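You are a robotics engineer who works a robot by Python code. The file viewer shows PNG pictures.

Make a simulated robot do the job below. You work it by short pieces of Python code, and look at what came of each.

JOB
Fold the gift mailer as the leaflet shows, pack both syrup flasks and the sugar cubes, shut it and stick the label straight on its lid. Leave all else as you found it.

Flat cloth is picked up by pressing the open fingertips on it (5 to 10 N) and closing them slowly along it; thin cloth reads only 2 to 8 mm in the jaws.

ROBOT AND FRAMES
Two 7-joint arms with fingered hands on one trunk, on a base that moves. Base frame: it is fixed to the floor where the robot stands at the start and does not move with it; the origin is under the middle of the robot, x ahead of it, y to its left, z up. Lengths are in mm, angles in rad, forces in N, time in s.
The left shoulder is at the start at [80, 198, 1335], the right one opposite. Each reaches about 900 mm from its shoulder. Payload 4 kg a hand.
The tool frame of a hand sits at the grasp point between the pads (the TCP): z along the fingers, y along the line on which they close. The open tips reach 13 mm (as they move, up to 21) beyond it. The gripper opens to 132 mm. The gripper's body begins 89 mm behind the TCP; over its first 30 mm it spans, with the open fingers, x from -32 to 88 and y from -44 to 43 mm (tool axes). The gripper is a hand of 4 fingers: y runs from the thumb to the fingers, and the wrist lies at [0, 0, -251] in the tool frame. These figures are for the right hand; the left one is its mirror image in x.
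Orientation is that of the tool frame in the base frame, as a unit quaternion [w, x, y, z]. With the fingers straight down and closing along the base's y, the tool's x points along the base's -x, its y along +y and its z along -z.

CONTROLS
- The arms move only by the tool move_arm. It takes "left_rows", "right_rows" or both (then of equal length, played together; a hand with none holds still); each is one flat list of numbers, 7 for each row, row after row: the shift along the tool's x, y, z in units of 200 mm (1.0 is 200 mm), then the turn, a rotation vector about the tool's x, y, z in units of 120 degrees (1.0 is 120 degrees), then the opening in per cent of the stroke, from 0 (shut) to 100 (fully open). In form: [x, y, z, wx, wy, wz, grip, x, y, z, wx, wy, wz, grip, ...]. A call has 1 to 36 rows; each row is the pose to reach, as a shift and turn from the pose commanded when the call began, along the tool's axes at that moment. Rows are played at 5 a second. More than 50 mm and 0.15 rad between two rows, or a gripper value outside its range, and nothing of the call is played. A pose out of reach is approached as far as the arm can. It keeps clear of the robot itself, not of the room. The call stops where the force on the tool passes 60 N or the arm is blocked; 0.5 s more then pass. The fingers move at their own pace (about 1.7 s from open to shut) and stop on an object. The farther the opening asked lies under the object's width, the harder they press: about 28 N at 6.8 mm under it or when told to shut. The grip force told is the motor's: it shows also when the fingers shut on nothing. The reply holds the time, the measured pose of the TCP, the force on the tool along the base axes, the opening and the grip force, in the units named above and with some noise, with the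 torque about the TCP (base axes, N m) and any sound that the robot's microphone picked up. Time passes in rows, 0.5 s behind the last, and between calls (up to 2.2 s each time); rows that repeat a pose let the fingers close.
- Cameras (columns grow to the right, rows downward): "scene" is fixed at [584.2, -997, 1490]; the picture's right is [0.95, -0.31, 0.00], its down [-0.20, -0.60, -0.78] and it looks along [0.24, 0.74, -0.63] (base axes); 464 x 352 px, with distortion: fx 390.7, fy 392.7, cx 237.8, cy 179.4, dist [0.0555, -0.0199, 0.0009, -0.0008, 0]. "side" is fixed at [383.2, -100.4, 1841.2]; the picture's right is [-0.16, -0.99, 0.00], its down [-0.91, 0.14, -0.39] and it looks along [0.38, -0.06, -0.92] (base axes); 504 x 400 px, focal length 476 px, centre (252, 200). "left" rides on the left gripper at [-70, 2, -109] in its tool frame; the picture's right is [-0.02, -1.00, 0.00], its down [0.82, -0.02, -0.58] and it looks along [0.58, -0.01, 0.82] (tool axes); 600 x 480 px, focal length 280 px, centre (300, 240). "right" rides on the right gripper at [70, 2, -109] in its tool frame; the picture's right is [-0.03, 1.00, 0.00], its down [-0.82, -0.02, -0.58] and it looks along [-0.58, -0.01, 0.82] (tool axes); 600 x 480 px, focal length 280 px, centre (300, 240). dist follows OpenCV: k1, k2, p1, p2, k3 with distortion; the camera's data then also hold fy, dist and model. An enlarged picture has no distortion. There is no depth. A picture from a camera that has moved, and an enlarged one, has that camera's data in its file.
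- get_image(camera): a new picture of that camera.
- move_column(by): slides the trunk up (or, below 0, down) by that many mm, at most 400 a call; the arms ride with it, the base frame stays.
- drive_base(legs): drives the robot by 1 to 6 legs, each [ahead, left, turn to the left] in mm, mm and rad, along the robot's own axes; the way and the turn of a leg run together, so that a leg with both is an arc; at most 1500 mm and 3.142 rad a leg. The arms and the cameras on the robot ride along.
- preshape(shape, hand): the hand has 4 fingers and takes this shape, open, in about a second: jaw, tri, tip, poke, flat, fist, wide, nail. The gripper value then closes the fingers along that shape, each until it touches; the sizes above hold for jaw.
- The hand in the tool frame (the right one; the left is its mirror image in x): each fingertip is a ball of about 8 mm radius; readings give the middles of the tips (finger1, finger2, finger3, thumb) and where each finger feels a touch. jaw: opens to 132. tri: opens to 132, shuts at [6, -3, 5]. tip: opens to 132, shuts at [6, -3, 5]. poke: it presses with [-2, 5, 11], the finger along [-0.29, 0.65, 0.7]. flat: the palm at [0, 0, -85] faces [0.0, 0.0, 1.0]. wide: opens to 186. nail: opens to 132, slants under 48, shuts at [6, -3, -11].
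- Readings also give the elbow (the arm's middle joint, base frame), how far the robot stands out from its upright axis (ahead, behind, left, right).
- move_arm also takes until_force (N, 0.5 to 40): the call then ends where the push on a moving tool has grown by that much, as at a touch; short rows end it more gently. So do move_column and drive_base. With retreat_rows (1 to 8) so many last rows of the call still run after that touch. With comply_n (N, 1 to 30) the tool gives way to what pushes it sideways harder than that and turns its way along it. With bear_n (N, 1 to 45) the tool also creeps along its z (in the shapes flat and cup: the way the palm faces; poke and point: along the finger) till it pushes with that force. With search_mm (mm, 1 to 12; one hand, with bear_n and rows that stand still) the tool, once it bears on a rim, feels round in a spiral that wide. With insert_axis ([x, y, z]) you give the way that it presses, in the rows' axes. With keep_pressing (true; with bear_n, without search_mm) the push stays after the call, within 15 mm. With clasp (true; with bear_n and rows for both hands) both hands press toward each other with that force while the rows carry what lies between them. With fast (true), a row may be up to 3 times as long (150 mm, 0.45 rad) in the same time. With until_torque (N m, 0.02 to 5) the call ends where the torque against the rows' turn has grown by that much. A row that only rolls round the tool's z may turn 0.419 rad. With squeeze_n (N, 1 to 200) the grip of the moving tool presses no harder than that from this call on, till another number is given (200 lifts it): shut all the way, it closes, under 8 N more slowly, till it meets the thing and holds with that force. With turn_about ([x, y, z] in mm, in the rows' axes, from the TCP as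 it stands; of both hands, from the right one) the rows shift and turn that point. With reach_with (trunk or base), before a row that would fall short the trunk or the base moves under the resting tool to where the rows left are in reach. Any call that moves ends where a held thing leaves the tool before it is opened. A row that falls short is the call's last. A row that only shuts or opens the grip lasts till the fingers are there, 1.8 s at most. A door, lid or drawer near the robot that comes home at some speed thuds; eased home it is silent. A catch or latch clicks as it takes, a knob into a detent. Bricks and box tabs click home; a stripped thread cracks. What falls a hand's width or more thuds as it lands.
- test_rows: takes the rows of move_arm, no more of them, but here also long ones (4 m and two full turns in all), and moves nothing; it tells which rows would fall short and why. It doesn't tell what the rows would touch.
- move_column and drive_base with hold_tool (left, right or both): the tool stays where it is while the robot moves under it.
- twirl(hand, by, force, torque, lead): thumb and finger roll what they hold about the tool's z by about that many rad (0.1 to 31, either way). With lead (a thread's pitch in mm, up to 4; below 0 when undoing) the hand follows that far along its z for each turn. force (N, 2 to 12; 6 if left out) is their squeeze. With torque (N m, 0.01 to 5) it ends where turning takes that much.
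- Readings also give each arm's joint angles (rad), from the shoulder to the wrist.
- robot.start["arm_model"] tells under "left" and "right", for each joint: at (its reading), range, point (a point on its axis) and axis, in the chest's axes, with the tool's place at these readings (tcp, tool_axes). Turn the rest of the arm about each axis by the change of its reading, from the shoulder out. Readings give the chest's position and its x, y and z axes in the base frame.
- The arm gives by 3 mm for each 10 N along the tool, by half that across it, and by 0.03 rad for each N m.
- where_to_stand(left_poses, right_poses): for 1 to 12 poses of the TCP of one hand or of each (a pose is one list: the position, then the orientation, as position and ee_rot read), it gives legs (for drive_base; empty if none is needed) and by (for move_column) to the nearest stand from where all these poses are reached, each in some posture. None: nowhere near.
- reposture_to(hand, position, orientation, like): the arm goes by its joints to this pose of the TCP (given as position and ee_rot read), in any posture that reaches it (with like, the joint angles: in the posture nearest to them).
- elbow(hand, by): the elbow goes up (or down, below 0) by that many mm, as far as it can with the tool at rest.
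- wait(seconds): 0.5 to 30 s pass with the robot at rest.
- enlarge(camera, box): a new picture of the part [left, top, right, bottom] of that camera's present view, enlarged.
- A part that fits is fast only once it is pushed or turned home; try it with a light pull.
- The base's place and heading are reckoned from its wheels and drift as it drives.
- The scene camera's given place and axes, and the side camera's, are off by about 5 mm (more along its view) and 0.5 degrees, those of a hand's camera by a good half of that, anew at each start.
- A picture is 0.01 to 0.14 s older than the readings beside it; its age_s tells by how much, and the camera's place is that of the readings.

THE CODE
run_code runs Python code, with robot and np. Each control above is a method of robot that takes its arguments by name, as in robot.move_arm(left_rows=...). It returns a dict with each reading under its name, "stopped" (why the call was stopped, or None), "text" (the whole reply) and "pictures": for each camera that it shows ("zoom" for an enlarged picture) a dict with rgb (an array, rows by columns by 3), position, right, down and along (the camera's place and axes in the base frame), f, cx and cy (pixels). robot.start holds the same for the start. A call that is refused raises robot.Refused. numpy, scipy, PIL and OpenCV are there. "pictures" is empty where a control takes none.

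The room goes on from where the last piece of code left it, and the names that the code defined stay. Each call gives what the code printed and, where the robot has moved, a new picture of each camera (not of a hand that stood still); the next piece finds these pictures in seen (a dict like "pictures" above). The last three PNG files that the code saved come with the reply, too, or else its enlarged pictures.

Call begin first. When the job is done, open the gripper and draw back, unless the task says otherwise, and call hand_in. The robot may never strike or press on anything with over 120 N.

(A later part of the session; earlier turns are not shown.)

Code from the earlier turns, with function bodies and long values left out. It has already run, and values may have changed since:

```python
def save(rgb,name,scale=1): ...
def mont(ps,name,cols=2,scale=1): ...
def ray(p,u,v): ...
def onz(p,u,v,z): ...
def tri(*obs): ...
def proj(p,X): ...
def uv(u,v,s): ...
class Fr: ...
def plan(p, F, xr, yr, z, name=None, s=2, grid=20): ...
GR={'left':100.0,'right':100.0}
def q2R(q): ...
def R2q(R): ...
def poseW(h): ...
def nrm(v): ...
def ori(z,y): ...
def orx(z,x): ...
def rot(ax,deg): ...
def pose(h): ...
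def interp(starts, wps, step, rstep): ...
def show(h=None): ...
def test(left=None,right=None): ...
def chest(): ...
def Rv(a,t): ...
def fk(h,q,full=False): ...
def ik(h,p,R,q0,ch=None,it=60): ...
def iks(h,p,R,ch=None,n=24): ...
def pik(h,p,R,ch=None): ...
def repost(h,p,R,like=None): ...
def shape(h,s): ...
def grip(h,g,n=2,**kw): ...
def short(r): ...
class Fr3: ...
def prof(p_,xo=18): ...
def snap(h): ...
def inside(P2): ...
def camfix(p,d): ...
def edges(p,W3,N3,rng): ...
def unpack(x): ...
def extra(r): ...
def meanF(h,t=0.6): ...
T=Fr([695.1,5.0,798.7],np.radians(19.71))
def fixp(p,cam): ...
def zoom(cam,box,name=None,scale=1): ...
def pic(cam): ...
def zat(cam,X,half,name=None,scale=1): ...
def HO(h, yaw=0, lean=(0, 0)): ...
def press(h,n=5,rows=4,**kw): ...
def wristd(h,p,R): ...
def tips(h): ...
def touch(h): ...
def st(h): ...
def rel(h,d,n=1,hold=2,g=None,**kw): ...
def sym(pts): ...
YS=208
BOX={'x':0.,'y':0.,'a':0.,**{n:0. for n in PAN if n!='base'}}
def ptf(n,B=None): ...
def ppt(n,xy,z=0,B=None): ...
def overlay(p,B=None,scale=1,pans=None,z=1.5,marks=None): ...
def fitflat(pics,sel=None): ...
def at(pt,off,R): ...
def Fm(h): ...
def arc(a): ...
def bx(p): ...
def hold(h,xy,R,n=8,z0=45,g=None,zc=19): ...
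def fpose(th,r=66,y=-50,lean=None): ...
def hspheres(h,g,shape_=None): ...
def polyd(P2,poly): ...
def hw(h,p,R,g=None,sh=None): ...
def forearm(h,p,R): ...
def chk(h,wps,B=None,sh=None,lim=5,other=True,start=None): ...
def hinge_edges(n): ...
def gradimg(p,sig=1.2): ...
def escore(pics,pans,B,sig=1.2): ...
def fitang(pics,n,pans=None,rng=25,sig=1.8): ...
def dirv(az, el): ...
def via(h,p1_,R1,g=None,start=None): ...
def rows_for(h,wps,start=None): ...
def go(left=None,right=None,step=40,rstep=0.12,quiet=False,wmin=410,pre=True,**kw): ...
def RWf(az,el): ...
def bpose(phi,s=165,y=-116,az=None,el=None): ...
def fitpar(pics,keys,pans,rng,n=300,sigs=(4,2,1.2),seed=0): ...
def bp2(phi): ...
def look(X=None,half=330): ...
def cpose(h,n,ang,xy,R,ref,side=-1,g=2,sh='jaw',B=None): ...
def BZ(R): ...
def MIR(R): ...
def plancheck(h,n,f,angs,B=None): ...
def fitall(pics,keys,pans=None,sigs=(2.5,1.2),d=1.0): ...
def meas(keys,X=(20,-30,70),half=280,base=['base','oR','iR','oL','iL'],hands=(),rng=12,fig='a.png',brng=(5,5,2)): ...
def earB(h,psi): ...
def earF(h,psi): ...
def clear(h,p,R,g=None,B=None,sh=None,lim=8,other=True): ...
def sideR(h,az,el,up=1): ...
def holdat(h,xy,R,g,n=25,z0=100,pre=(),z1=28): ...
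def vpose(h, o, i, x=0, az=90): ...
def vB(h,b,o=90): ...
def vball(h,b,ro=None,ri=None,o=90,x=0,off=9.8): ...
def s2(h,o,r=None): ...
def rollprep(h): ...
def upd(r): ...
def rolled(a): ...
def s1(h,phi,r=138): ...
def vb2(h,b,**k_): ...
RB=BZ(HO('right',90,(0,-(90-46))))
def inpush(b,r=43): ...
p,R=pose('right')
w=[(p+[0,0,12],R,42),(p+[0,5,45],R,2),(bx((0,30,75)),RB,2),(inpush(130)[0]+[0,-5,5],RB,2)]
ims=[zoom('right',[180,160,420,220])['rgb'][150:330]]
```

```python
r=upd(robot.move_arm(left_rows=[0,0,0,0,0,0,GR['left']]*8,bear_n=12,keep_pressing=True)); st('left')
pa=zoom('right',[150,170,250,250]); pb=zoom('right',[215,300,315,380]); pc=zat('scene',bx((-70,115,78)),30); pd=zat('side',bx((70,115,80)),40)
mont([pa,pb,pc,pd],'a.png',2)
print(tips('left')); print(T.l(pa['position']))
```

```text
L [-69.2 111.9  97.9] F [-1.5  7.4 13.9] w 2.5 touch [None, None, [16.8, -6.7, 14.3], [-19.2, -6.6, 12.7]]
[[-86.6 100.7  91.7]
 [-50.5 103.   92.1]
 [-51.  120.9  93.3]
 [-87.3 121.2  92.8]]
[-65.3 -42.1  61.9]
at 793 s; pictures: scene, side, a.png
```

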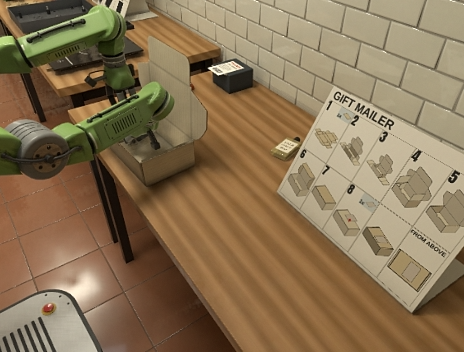

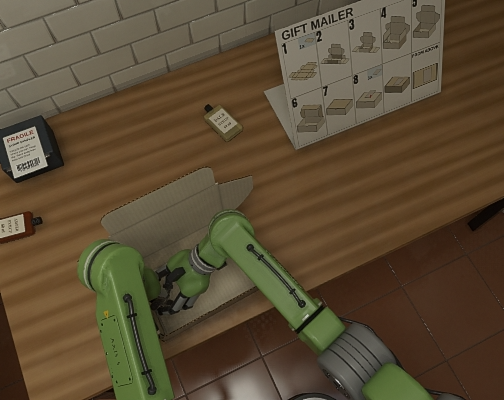

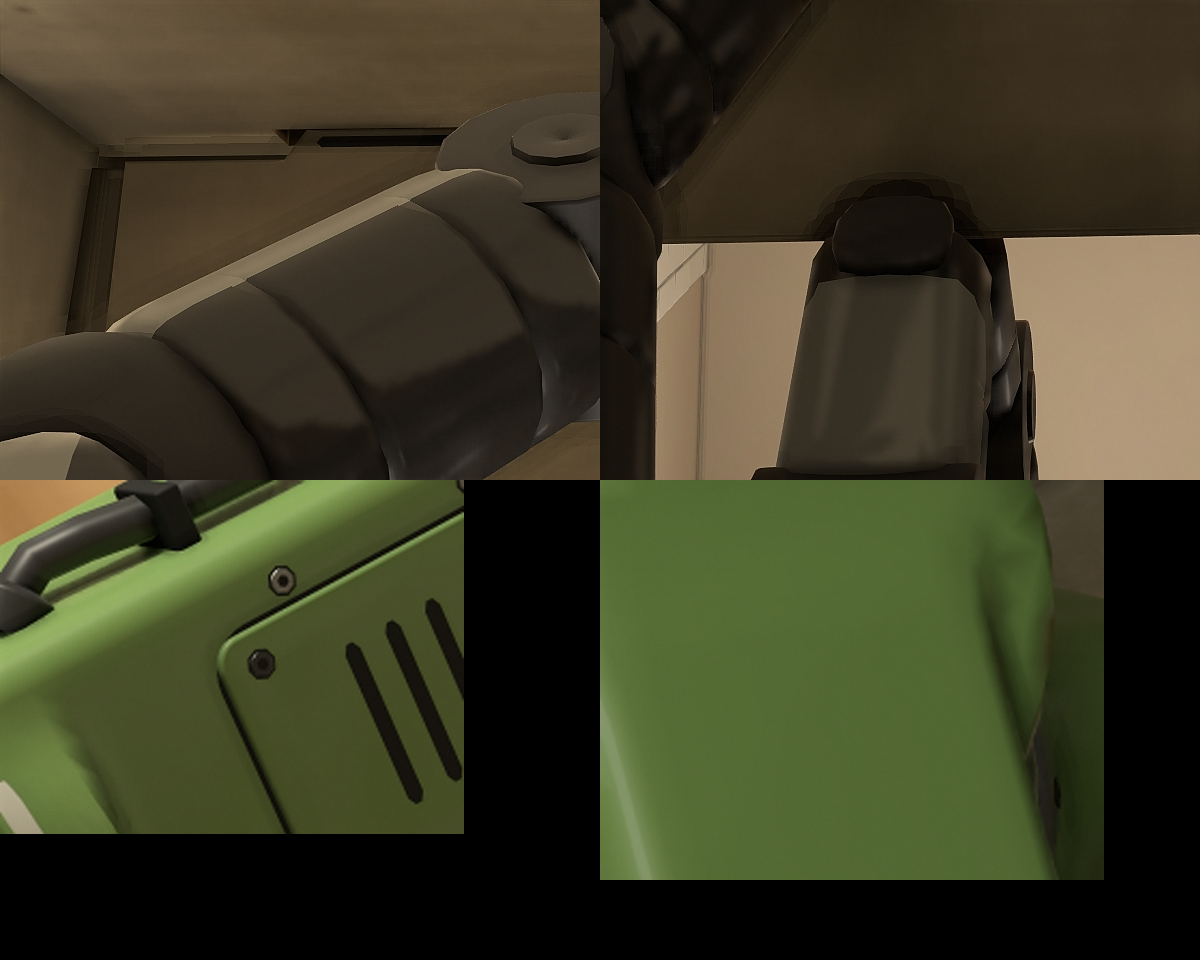

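```python
r=upd(robot.move_arm(left_rows=[0,0,0,0,0,0,GR['left']]*8,bear_n=2.5,keep_pressing=True)); st('left')
for i in range(5):
    y=tips('left')[2:,1].mean()
    if y<114: break
    r=rel('left',(0,-min(4,y-113),0),n=3,hold=2,bear_n=2.5,keep_pressing=True)
print(tips('left')); st('right')
ims=[]
for n in (10,18,26,33):
    r=upd(robot.move_arm(left_rows=[0,0,0,0,0,0,GR['left']]*8,bear_n=n,keep_pressing=True)); extra(r); st('left'); st('right')
    ims.append(zoom('right',[150,175,250,215])['rgb'][120:360])
    if 'heard' in r: break
print(tips('left'))
mont(ims,'a.png',2)
```

```text
L [-70.3 111.1  99.5] F [2.5 6.4 4.3] w 2.9 touch [None, None, [14.6, -8.0, 13.8], None]
L [-71.  106.3  99.1] F [0.6 9.1 2.8] w 3.0 touch [None, None, [14.6, -10.7, 14.8], [-21.3, -10.1, 12.5]]
L [-70.1 105.8  98.7] F [ 0.4 14.   2.3] w 3.0 touch [None, None, [14.7, -10.6, 15.6], [-21.9, -11.9, 13.3]]
L [-71.7 103.8  98.7] F [ 2.2 17.5  2.6] w 2.1 touch [None, None, [13.4, -9.7, 15.2], [-22.5, -10.4, 14.2]]
L [-71.7 103.2  98.6] F [ 1.1 20.   2.6] w 2.9 touch [None, None, [14.8, -9.1, 14.1], [-22.6, -9.7, 12.9]]
[[-89.1  92.1  92.4]
 [-53.   94.4  92.6]
 [-54.3 113.8  93.2]
 [-90.  112.4  94.1]]
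R [-69.1  79.3  33. ] F [ -1.1 -17.9   1.4] w 3.3 touch [None, [-22.4, 7.8, 13.8], [-23.9, -6.7, 13.4], None]
L [-70.5 104.5  97.9] F [ 0.1 21.8  8.8] w 2.7 touch [None, None, [13.4, -8.3, 14.6], [-19.6, -7.8, 12.7]]
R [-68.8  78.7  33.2] F [ -0.8 -19.4   0.7] w 2.2 touch [None, [-23.4, 8.7, 14.4], [-23.5, -7.0, 13.9], None]
L [-70.5 104.5  97.8] F [-2.1 22.6 17.3] w 2.9 touch [None, None, [15.4, -8.2, 14.5], [-20.1, -9.5, 12.8]]
R [-70.4  80.2  34.5] F [ -1.1 -19.9   0.6] w 2.8 touch [None, None, [-22.5, -7.7, 13.9], None]
L [-70.4 104.1  97.8] F [-4.  23.5 25.4] w 2.6 touch [None, None, [15.8, -7.6, 14.2], [-20.4, -10.7, 13.0]]
R [-70.3  80.   34.7] F [  0.1 -19.5  -0.7] w 1.7 touch [None, [-23.1, 8.6, 15.2], [-23.2, -8.2, 15.5], None]
L [-70.3 104.1  98. ] F [-6.  23.2 32.1] w 1.5 touch [None, None, [15.3, -8.0, 14.4], [-18.6, -9.6, 14.3]]
R [-70.7  79.9  34.8] F [  1.4 -19.1  -1.8] w 2.0 touch [None, None, [-23.3, -8.3, 14.5], None]
[[-87.6  92.9  91.6]
 [-51.5  95.5  91.9]
 [-52.6 115.6  93.8]
 [-89.2 112.9  93.2]]
at 809 s; pictures: scene, right, left, side, a.png
```

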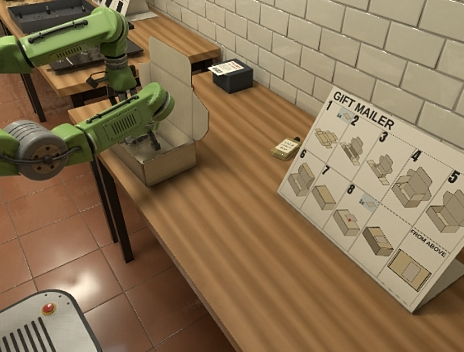

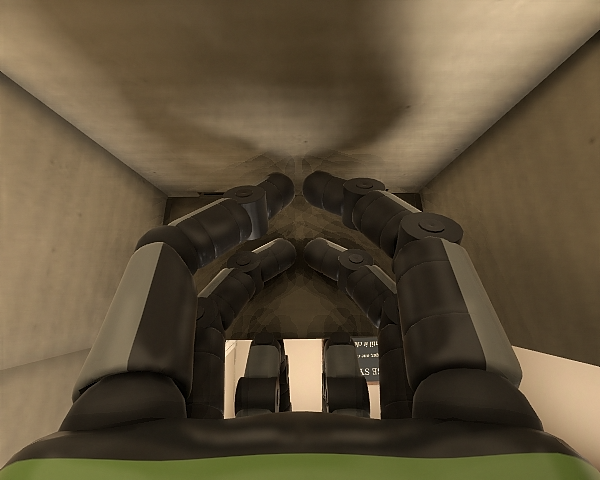

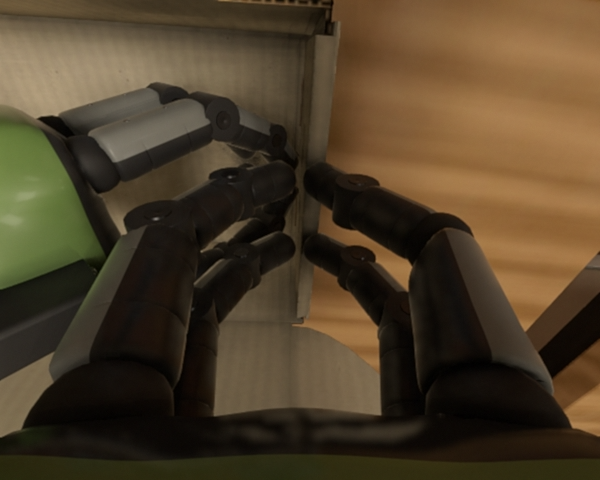

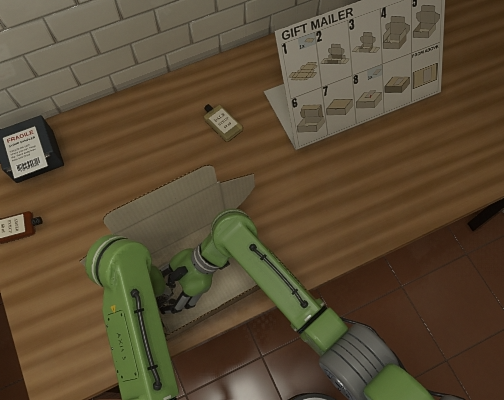

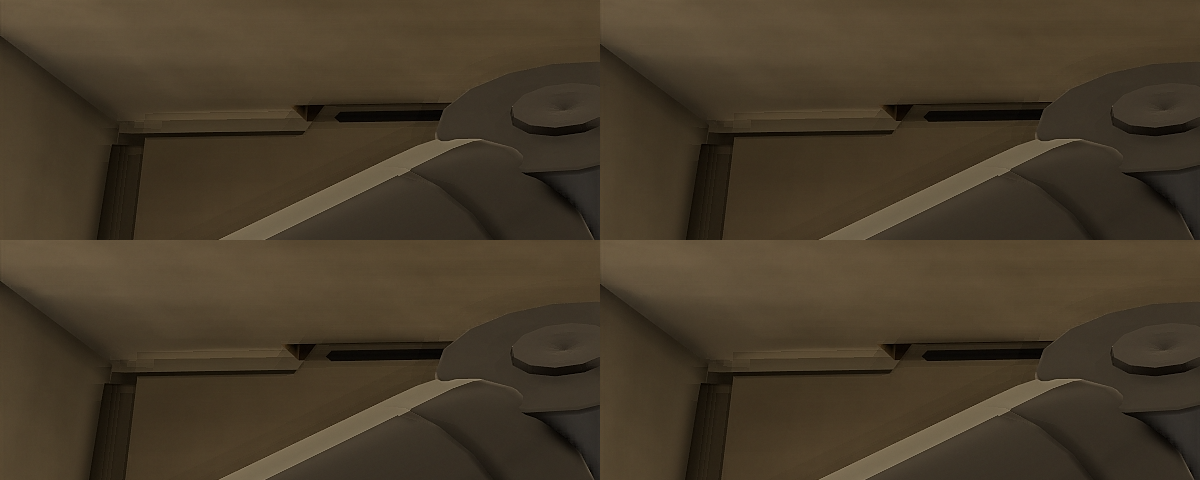

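```python
r=upd(robot.move_arm(left_rows=[0,0,0,0,0,0,GR['left']]*10,bear_n=5,keep_pressing=True)); st('left')
for i in range(6):
    if Fm('left')[1]<3.5: break
    r=rel('left',(0,min(5,Fm('left')[1]*0.3),0),n=3,hold=2,bear_n=5,keep_pressing=True)
st('right')
r=rel('right',(0,-2,0),n=2)
r=rel('left',(0,0,10),n=4); st('right')
pl_=pic('left'); pz_=zoom('left',[250,0,370,96])
mont([pl_,pz_],'a.png',2)
```

```text
L [-70.1 104.1  98.2] F [ 0.1 19.2  7.8] w 3.2 touch [None, None, [14.9, -8.5, 13.5], [-19.9, -8.9, 12.8]]
L [-70.7 107.2  96.6] F [ 0.3 17.7  4.7] w 2.7 touch [None, None, [14.5, -6.4, 12.5], [-19.0, -6.6, 11.1]]
L [-71.6 110.6  95.9] F [ 1.3 14.5  4.3] w 4.2 touch [None, None, [14.9, -2.9, 12.4], None]
L [-70.7 113.6  96.4] F [-0.1  9.4  5.3] w 3.6 touch [None, None, [14.9, -3.2, 11.6], None]
L [-70.1 114.1  96. ] F [0.8 4.  4.6] w 3.8 touch [None, None, [15.5, -5.1, 12.5], [-19.1, -5.0, 10.5]]
L [-70.9 113.4  96.8] F [0.2 1.5 5.5] w 3.7 touch [None, None, [17.3, -5.7, 12.8], [-19.9, -5.8, 10.8]]
R [-68.   84.8  35.1] F [-0.4 -4.   0.1] w 2.1 touch [None, None, [-23.9, -8.6, 14.5], None]
R [-69.3  83.9  34.5] F [ 0.1 -0.  -0.3] w 2.0 touch None
L [-72.8 113.3 106.2] F [-0.  -0.1  0.1] w 3.2 touch None
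R [-68.9  84.3  34.4] F [ 0.2  0.1 -0.1] w 2.0 touch None
at 823 s; pictures: scene, right, left, side, a.png
```

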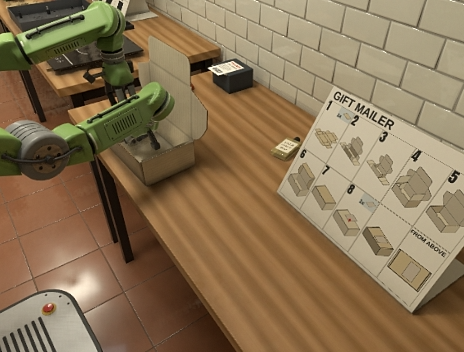

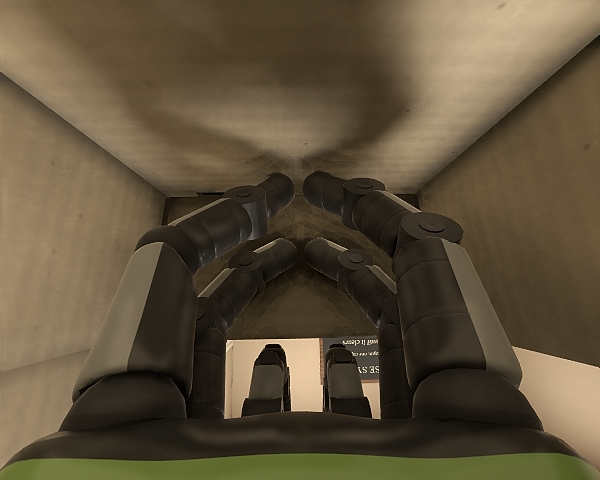

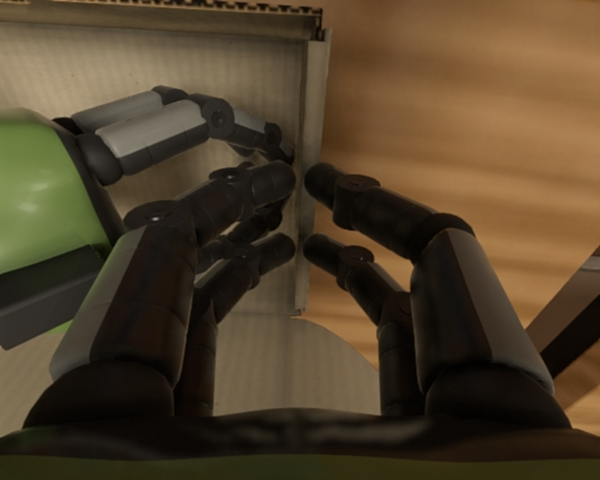

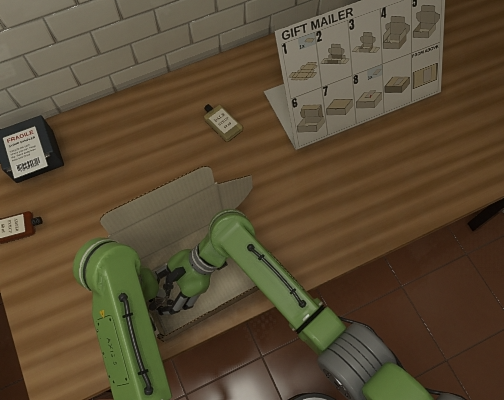

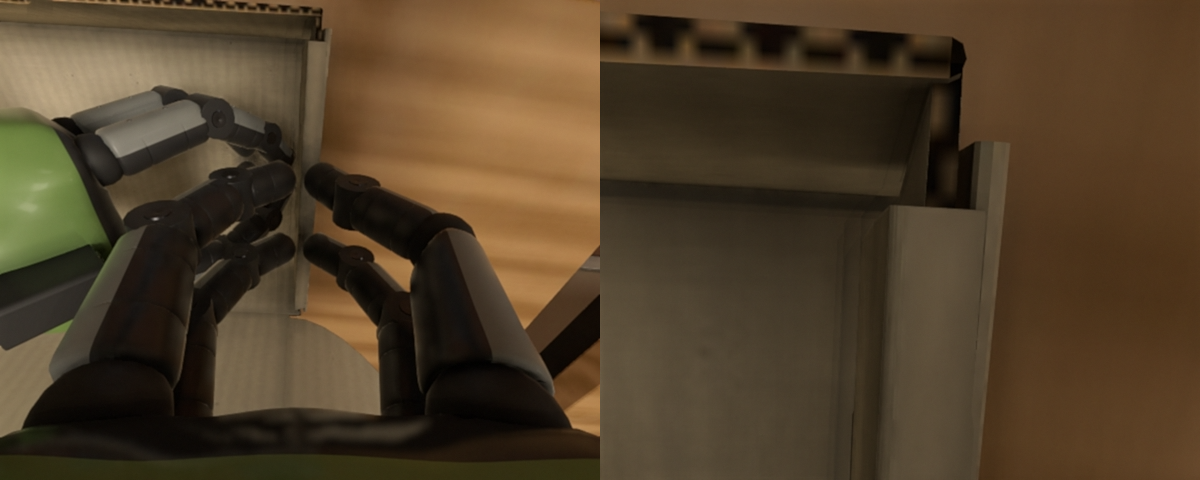

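```python
A=[T.l(onz(pz_,u,300,T.o[2]+86.5)) for u in (285,375,398)]; print(A)
Bk=T.l(onz(pl_,294,305,T.o[2]+86.5)); print(Bk)
yin=A[0][1]+(Bk[1]-A[0][1])*(-70-A[0][0])/(Bk[0]-A[0][0]); print('inner edge y',yin)
RV2=HO('left',-90+BOX['a'])
tg=np.array([-71,yin+1.5+18,112.])
p,R=pose('left')
w=[(p+[0,15,18],R,2)]+via('left',tg+[0,0,12],RV2,2,start=(p+[0,15,18],R))+[(tg,RV2,2)]
chk('left',w); go(left=w,step=10,quiet=True)
go(left=(tg+[0,0,-16],RV2),step=1.2,until_force=3); st('left'); print(tips('left'))
ims=[]
for n in (8,15,22,30):
    r=upd(robot.move_arm(left_rows=[0,0,0,0,0,0,GR['left']]*8,bear_n=n,keep_pressing=True)); extra(r); st('left')
    ims.append(zoom('right',[150,175,250,215])['rgb'][120:360])
    if 'heard' in r: break
print(tips('left'))
mont(ims,'a.png',2)
```

```text
[array([-133.5,  112.3,   86.5]), array([-133.9,  119. ,   86.5]), array([-134. ,  120.7,   86.5])]
[  0.6 113.7  86.5]
inner edge y 112.98594517675325
  seg 0 {'other': (23, 'prox+', 'back', 0.5)} wd 512
  seg 1 {'other': (27, 'prox+', 'back', 1.0)} wd 512
  seg 2 {'other': (27, 'prox+', 'back', 0.2)} wd 511
  STOPPED: stopped in row 13 (left hand): the force on the tool changed by as much as was asked; the commanded pose now lies on the row's line, as far along as the tool got
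L [-70.8 133.7 101.1] z [-0.0, -0.0, -1.0] y [-1.0, -0.04, 0.0] F [ 0.4 -0.4  0.3] w 3.3 gf 0.0 q [-0.13, -0.01, 1.23, 0.66, 0.92, -2.4, -2.07]
L [-70.8 133.7 101.1] F [ 0.4 -0.4  0.3] w 3.3 touch [None, None, [20.5, -8.3, 14.6], None]
[[-81.9 151.2  95.1]
 [-79.  116.2  95.9]
 [-60.9 116.5  96.1]
 [-61.9 152.   95.6]]
L [-70.6 134.6 100.5] F [-1.4 -0.1  7.1] w 3.4 touch [None, [20.3, 8.1, 13.9], [19.8, -7.5, 14.0], None]
  SOUND: heard: click, click
  extra: {'heard': 'click, click'}
L [-70.7 132.6  99.8] F [-2.8 -0.1 13.6] w 3.4 touch [None, [21.1, 8.2, 13.7], [19.3, -9.2, 14.3], None]
[[-81.7 150.1  93.5]
 [-80.7 114.   95.7]
 [-61.3 114.9  94.2]
 [-61.7 150.9  94.2]]
at 834 s; pictures: scene, left, side, a.png
```

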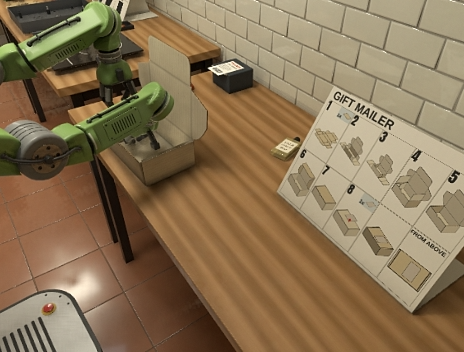

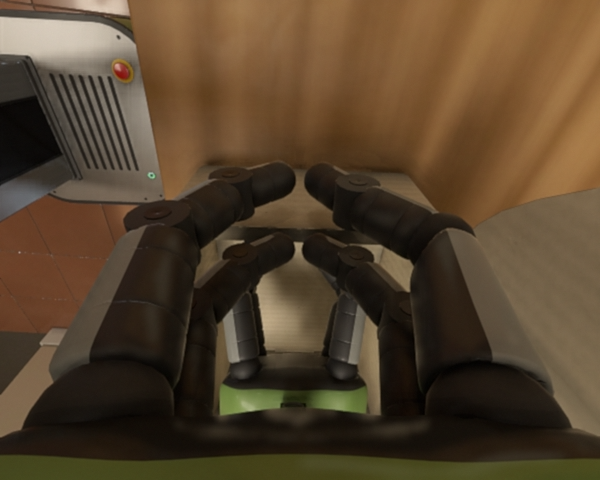

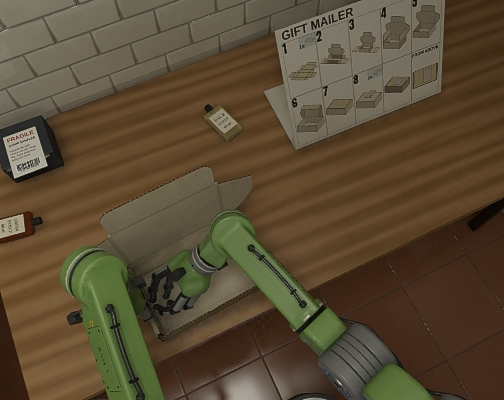

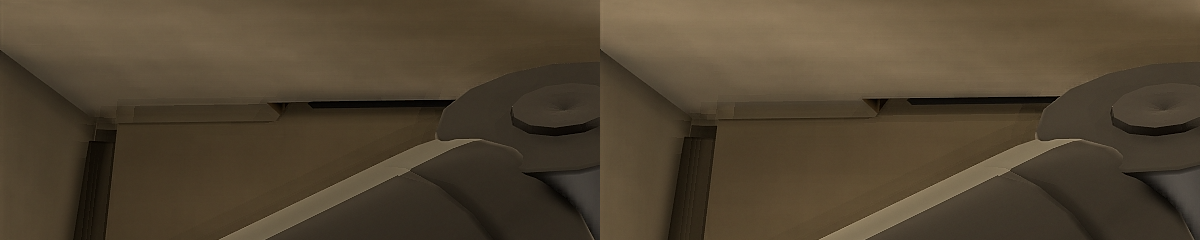

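```python
ims=[]
for n in (22,30):
    r=upd(robot.move_arm(left_rows=[0,0,0,0,0,0,GR['left']]*8,bear_n=n,keep_pressing=True)); extra(r); st('left')
    ims.append(zoom('right',[150,175,250,215])['rgb'][120:360])
p,R=pose('right'); go(right=(p+[0,-25,8],R),step=8,quiet=True)
r=upd(robot.move_arm(left_rows=[0,0,0,0,0,0,GR['left']]*8,bear_n=6,keep_pressing=True))
r=rel('left',(0,0,22),n=4)
upd(robot.wait(seconds=3)); grip('right',40,3)
ims.append(zoom('right',[170,175,430,280])['rgb'][120:360])
mont(ims,'a.png',2)
```

```text
L [-71.3 133.   98.2] F [-5.4 -0.6 21.1] w 2.9 touch [None, [18.8, 8.0, 13.5], [20.0, -6.8, 14.8], None]
L [-71.4 132.9  98. ] F [-6.6 -0.2 28.6] w 2.9 touch [None, [17.0, 8.3, 13.9], [17.3, -8.2, 14.2], None]
L [-71.8 134.5 118.8] F [0.4 0.  0.1] w 3.0 touch None
at 848 s; pictures: scene, right, left, side, a.png
```

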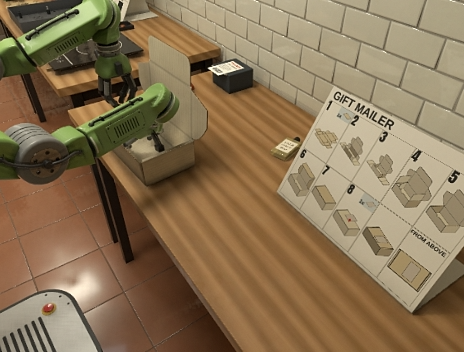

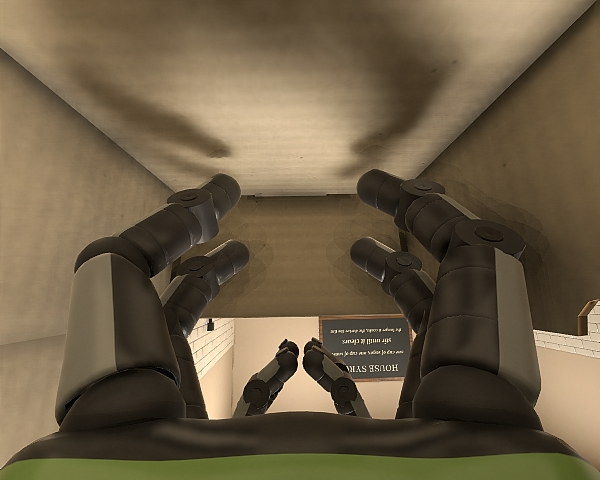

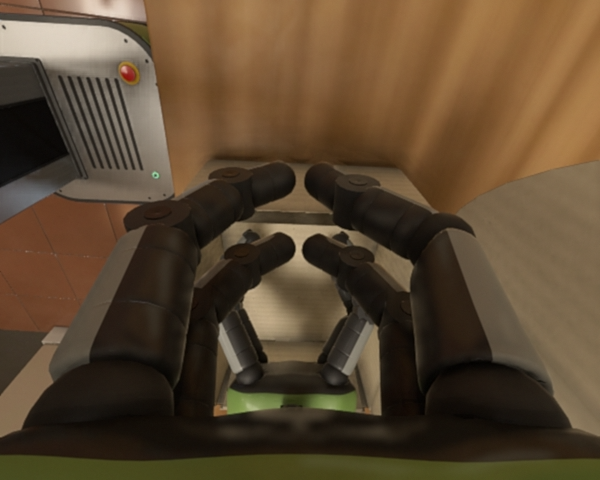

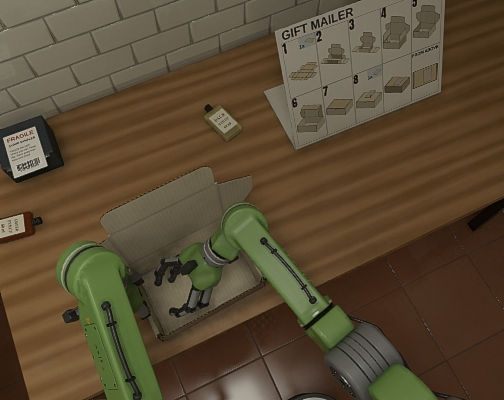

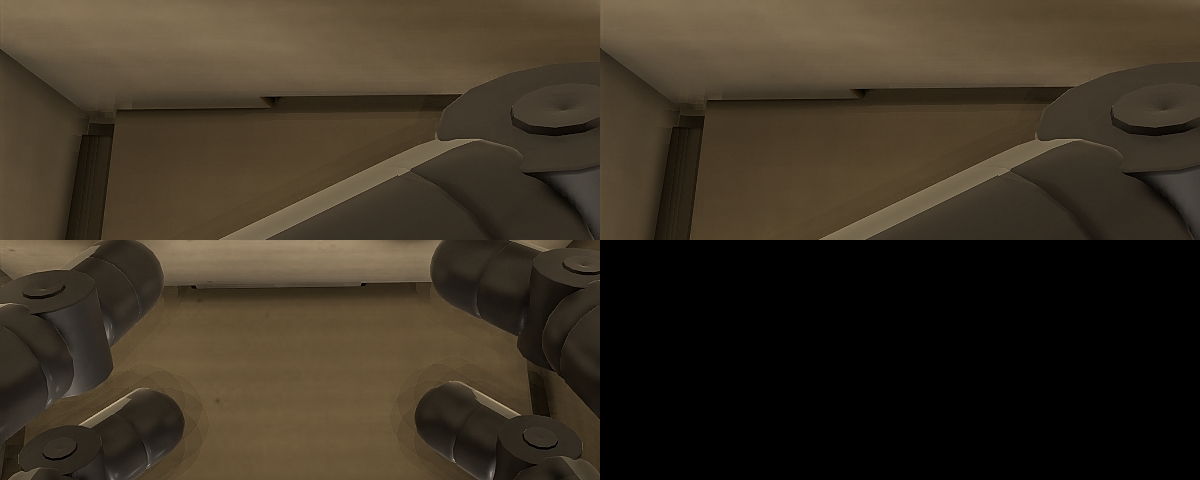

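```python
BOX.update(sL=90,iL=90,oL=90)
p,R=pose('left'); go(left=(p+[0,90,25],R),quiet=True)
p,R=pose('right'); RH4=HO('right',90+BOX['a'])
w=[(p,R,5),(bx((0,35,80)),R,5),(bx((0,0,95)),RH4,5),(bx((0,-10,130)),RH4,5),(bx((-10,-220,140)),RH4,60)]
chk('right',w); go(right=w,step=20,quiet=True)
BOX.update(B=86,lid=0)
def meas(keys,X=(0,0,70),half=250,base=['base','F','sL','sR','oL','oR','iL','iR'],hands=(),rng=10,fig='a.png',brng=(5,5,2)):
    p1,p2=zat('side',bx(X),half*1.05),zat('scene',bx(X),half*0.95); P_=[p1,p2]+[pic(h) for h in hands]
    if base: fitpar([p1,p2],['x','y','a'],base,brng,n=80,sigs=(2.5,1.2))
    G={'lid':['wR','wL','tuck']}
    for k_ in keys: fitang(P_,k_,G.get(k_),rng=rng)
    print()
    if fig: mont([overlay(p1,scale=1.3),overlay(p2,scale=1.3)]+[overlay(p) for p in P_[2:]],fig,2)
    return P_
meas(['F','lid']);
pa=zoom('side',[185,90,260,150]); pb=zoom('scene',[255,120,320,175]); pc=zoom('side',[0,190,70,260]); pd=zoom('scene',[160,65,215,105])
mont([pa,pb,pc,pd],'b.png',2)
```

```text
{'x': -67.07, 'y': -1.99, 'a': 0.38} 47.8
F 87.5 q 3.3; lid -0.5 q 2.0;
at 856 s; pictures: scene, right, left, side, a.png, b.png
```

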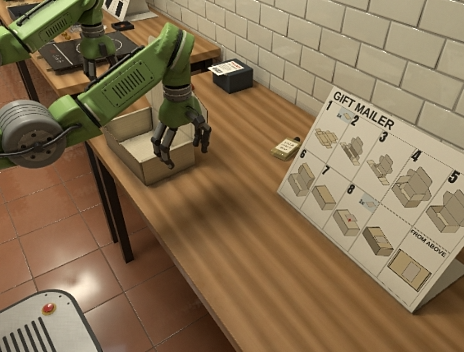

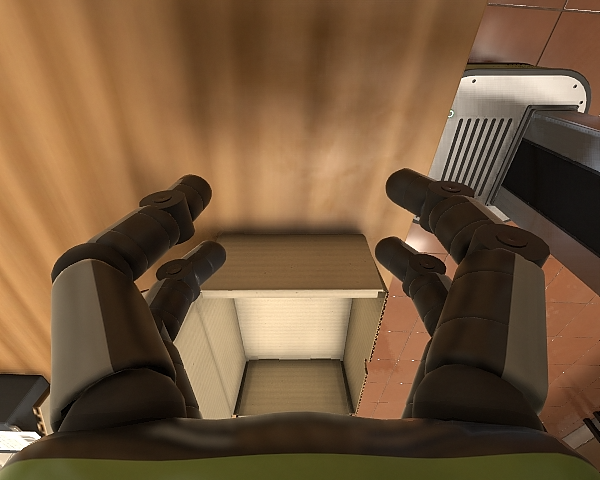

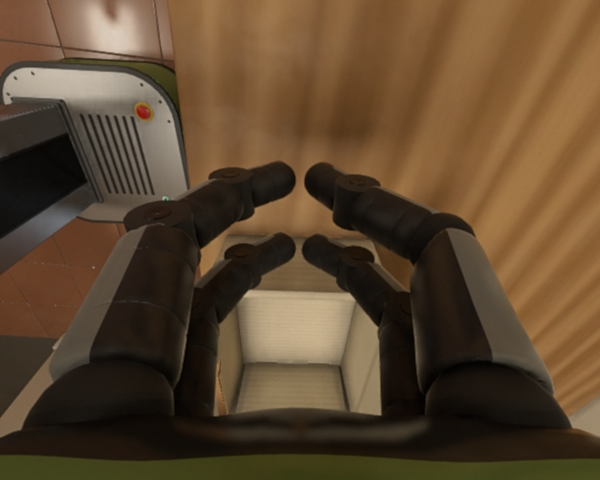

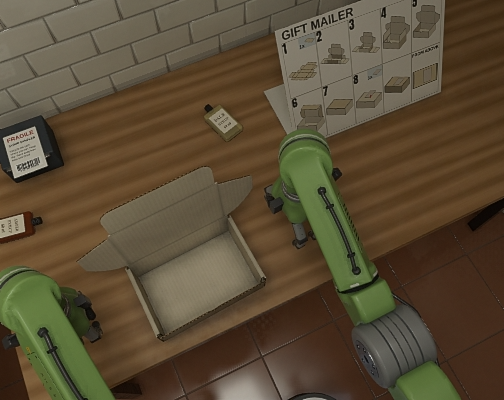

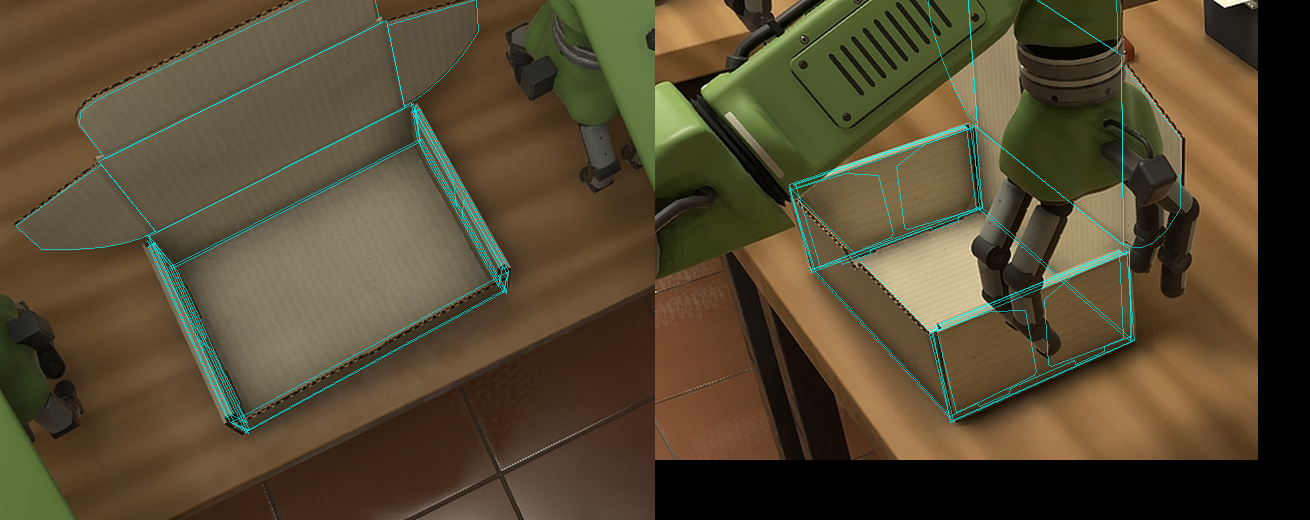

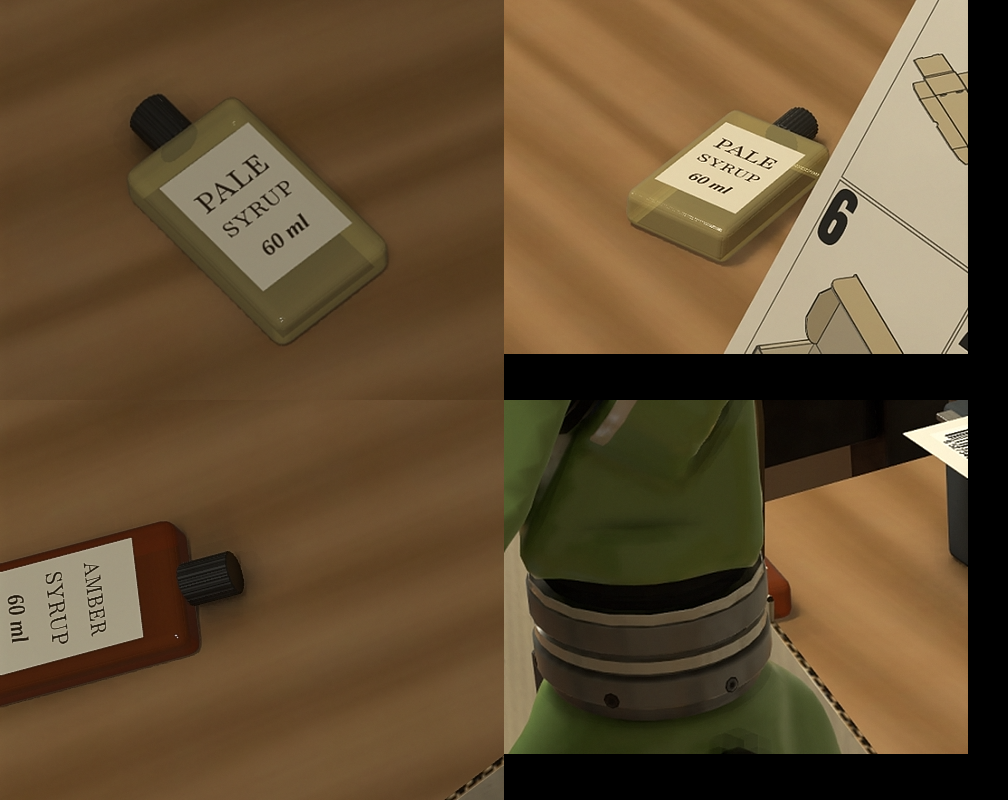

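```python
show()
import inspect
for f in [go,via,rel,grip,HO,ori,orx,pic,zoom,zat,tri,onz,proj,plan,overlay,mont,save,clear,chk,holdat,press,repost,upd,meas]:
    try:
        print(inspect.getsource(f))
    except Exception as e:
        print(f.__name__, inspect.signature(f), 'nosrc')
a=pic('side');b=pic('scene')
mont([a,b],'m.png',2,2)
```

```text
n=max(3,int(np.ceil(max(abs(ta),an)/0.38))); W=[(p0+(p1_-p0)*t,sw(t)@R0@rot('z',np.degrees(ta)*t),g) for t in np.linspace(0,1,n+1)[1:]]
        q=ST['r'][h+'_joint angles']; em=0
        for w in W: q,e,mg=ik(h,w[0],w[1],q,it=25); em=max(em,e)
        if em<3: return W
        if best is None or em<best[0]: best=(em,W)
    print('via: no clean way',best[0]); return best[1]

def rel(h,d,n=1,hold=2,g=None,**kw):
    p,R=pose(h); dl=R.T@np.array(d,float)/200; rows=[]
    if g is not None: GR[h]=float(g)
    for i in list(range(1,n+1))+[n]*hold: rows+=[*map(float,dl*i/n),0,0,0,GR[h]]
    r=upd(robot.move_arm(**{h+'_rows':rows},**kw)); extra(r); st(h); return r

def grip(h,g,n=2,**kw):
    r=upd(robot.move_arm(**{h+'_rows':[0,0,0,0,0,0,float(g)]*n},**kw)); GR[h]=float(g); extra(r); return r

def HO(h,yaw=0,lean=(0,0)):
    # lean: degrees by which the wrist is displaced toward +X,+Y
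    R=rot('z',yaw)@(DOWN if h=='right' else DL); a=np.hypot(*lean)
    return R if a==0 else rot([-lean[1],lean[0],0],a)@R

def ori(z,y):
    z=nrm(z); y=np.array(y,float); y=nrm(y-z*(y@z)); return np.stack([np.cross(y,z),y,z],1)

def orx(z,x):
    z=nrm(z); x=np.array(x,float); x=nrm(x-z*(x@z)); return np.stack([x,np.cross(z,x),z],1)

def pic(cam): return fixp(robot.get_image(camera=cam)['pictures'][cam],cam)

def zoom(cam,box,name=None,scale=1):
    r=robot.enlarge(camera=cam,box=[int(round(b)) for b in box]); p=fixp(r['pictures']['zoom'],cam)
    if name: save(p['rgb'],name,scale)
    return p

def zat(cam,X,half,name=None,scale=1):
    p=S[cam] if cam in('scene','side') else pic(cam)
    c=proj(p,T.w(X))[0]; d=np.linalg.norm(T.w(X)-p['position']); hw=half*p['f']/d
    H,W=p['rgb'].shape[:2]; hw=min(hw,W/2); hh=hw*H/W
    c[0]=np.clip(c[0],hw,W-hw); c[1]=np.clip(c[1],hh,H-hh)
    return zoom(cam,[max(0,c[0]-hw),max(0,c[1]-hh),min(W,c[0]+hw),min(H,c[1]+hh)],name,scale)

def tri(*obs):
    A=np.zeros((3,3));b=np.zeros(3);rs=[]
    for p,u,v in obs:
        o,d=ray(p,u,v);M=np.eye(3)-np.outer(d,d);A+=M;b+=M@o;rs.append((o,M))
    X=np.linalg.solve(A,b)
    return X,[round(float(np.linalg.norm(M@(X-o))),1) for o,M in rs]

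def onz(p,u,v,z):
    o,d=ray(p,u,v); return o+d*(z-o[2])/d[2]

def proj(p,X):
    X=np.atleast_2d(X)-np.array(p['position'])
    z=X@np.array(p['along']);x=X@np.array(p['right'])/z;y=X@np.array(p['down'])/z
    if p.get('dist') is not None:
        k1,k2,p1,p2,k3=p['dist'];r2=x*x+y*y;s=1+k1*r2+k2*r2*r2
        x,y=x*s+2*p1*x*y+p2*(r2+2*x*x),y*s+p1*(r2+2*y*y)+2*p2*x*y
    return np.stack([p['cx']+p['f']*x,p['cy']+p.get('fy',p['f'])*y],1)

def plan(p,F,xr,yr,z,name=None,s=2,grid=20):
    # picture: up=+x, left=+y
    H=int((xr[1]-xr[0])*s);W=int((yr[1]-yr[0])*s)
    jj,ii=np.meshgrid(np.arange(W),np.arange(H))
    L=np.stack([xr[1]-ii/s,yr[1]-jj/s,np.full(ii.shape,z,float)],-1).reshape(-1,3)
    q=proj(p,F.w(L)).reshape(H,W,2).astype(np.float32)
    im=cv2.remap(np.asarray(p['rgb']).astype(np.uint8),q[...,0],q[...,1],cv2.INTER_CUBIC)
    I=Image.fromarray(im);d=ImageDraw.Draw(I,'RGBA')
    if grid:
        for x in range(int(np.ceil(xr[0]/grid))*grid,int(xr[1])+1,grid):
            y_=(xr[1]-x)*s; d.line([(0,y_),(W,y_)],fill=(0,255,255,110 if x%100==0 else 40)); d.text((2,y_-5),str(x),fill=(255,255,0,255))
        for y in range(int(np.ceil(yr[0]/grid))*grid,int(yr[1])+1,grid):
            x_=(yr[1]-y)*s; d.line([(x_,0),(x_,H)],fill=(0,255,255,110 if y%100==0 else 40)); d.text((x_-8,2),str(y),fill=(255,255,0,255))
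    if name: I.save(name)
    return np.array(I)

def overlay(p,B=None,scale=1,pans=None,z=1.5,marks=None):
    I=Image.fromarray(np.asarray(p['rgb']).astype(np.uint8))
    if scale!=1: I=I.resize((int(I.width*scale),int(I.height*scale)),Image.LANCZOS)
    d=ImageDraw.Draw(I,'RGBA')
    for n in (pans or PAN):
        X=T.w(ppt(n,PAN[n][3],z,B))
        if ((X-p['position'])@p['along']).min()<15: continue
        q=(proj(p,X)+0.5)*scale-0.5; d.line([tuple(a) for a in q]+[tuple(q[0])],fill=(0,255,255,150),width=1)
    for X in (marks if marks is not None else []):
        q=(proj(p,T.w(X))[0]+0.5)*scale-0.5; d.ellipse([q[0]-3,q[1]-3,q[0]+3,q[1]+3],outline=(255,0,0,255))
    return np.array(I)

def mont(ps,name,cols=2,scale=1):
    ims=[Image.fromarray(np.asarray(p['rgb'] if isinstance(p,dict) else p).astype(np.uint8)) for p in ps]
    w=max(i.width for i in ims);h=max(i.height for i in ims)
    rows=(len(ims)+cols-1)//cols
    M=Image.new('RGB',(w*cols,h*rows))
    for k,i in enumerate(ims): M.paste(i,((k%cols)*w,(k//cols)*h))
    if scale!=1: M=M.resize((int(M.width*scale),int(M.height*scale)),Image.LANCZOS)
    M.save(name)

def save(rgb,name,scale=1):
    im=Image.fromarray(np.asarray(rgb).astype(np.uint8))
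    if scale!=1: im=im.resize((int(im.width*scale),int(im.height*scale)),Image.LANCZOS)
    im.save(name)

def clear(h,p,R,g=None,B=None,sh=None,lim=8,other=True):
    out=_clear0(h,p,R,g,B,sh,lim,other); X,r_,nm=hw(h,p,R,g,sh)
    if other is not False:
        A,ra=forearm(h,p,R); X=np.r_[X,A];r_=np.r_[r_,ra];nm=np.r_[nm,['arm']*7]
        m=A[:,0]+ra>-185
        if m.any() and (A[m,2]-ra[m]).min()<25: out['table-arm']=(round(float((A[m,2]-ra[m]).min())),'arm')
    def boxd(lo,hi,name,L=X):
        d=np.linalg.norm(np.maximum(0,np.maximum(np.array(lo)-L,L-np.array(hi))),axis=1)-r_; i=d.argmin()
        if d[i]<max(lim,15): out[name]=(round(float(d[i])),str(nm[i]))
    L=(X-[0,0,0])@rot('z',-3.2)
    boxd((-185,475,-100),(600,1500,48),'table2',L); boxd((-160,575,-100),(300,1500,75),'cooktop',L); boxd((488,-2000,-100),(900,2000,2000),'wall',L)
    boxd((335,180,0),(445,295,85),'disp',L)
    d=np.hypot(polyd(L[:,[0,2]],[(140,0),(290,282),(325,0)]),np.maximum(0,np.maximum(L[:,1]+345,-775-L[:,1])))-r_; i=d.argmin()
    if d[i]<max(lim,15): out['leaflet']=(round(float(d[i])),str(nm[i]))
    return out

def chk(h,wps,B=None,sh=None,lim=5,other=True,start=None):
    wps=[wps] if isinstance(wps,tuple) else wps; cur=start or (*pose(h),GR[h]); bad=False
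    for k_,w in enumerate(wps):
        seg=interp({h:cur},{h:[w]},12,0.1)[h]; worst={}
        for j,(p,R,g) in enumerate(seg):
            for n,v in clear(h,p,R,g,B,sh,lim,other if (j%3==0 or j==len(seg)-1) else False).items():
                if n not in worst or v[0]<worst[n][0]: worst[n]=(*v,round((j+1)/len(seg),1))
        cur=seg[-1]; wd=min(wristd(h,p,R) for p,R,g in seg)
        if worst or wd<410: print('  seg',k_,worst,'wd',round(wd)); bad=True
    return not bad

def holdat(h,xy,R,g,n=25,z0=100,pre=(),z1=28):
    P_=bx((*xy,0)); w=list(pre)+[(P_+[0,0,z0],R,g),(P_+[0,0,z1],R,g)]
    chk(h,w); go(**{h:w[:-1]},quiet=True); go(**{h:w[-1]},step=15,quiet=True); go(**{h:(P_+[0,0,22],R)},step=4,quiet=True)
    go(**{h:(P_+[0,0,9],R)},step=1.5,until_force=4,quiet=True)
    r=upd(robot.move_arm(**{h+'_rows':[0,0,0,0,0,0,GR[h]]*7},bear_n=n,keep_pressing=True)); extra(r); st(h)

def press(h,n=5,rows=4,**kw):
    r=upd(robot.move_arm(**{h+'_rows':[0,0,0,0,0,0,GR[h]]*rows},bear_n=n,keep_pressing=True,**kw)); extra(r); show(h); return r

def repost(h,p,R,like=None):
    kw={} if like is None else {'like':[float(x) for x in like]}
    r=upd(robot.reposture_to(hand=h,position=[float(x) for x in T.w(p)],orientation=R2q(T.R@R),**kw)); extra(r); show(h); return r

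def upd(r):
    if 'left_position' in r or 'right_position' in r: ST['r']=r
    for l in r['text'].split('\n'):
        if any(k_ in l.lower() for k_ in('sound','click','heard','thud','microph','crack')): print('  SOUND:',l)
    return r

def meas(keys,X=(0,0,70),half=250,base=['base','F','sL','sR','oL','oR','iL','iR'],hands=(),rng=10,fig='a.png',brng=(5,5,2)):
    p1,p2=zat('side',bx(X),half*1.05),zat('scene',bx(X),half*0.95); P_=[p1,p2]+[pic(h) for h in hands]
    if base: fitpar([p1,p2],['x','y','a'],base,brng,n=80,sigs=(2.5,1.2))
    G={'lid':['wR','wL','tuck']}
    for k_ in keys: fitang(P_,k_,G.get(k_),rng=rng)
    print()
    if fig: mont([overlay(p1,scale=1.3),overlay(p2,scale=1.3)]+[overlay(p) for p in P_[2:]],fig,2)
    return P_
at 856 s; pictures: none, as the robot has not moved
```

```python
show()
a=pic('side');b=pic('scene')
mont([a,b],'m.png',2,2)
```

```text
L [-71.5 223.9 143.2] z [0.0, 0.0, -1.0] y [-1.0, -0.04, -0.0] F [-1.1  0.6 -0.1] w 3.0 gf 0.0 q [0.06, -0.02, 1.35, 0.62, 1.02, -2.54, -2.16]
R [ -70.4 -220.4  141.5] z [-0.0, 0.01, -1.0] y [-1.0, -0.03, 0.0] F [ 0.2  0.  -0.4] w 79.0 gf 0.1 q [0.05, -0.01, 1.27, 0.73, 1.09, -2.62, -2.13]
at 856 s; pictures: none, as the robot has not moved
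```

View /tmp/m.png

```text
The path /tmp/m.png does not exist. Please provide a valid path.
```

```python
import os
print(os.getcwd(), os.listdir('.')[:50])
mont([a,b],'a.png',2,1.6)
```

```text
/workdir/runs/start0 ['now.json', '.link', '.new', 'a.png', '.mark', 'c.png', '.shown', 'printed.txt', 'pics', 'm.png', 'b.png']
at 856 s; pictures: a.png
```

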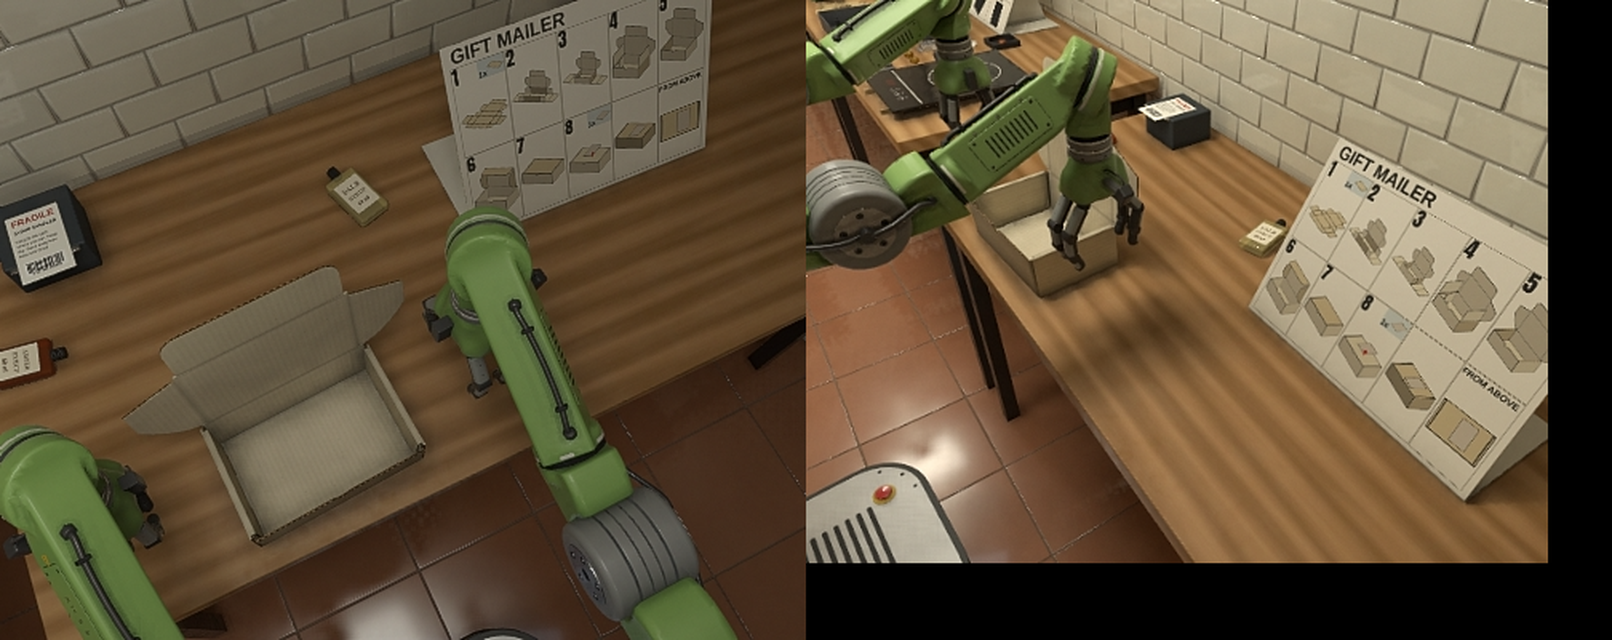

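```python
pa=zat('side',(270,-235,15),110); pb=zat('scene',(270,-235,15),110)
I1=plan(pa,T,(190,360),(-320,-150),22,s=4); I2=plan(pb,T,(190,360),(-320,-150),22,s=4)
mont([I1,I2],'a.png',2)
pc=zat('side',(250,315,15),130)
mont([pa,pb,pc],'b.png',3)
print(chest())
```

```text
(array([-614.8,   -7.1,  488.5]), array([[ 1., -0.,  0.],
       [ 0.,  1., -0.],
       [-0.,  0.,  1.]]))
at 856 s; pictures: a.png, b.png
```

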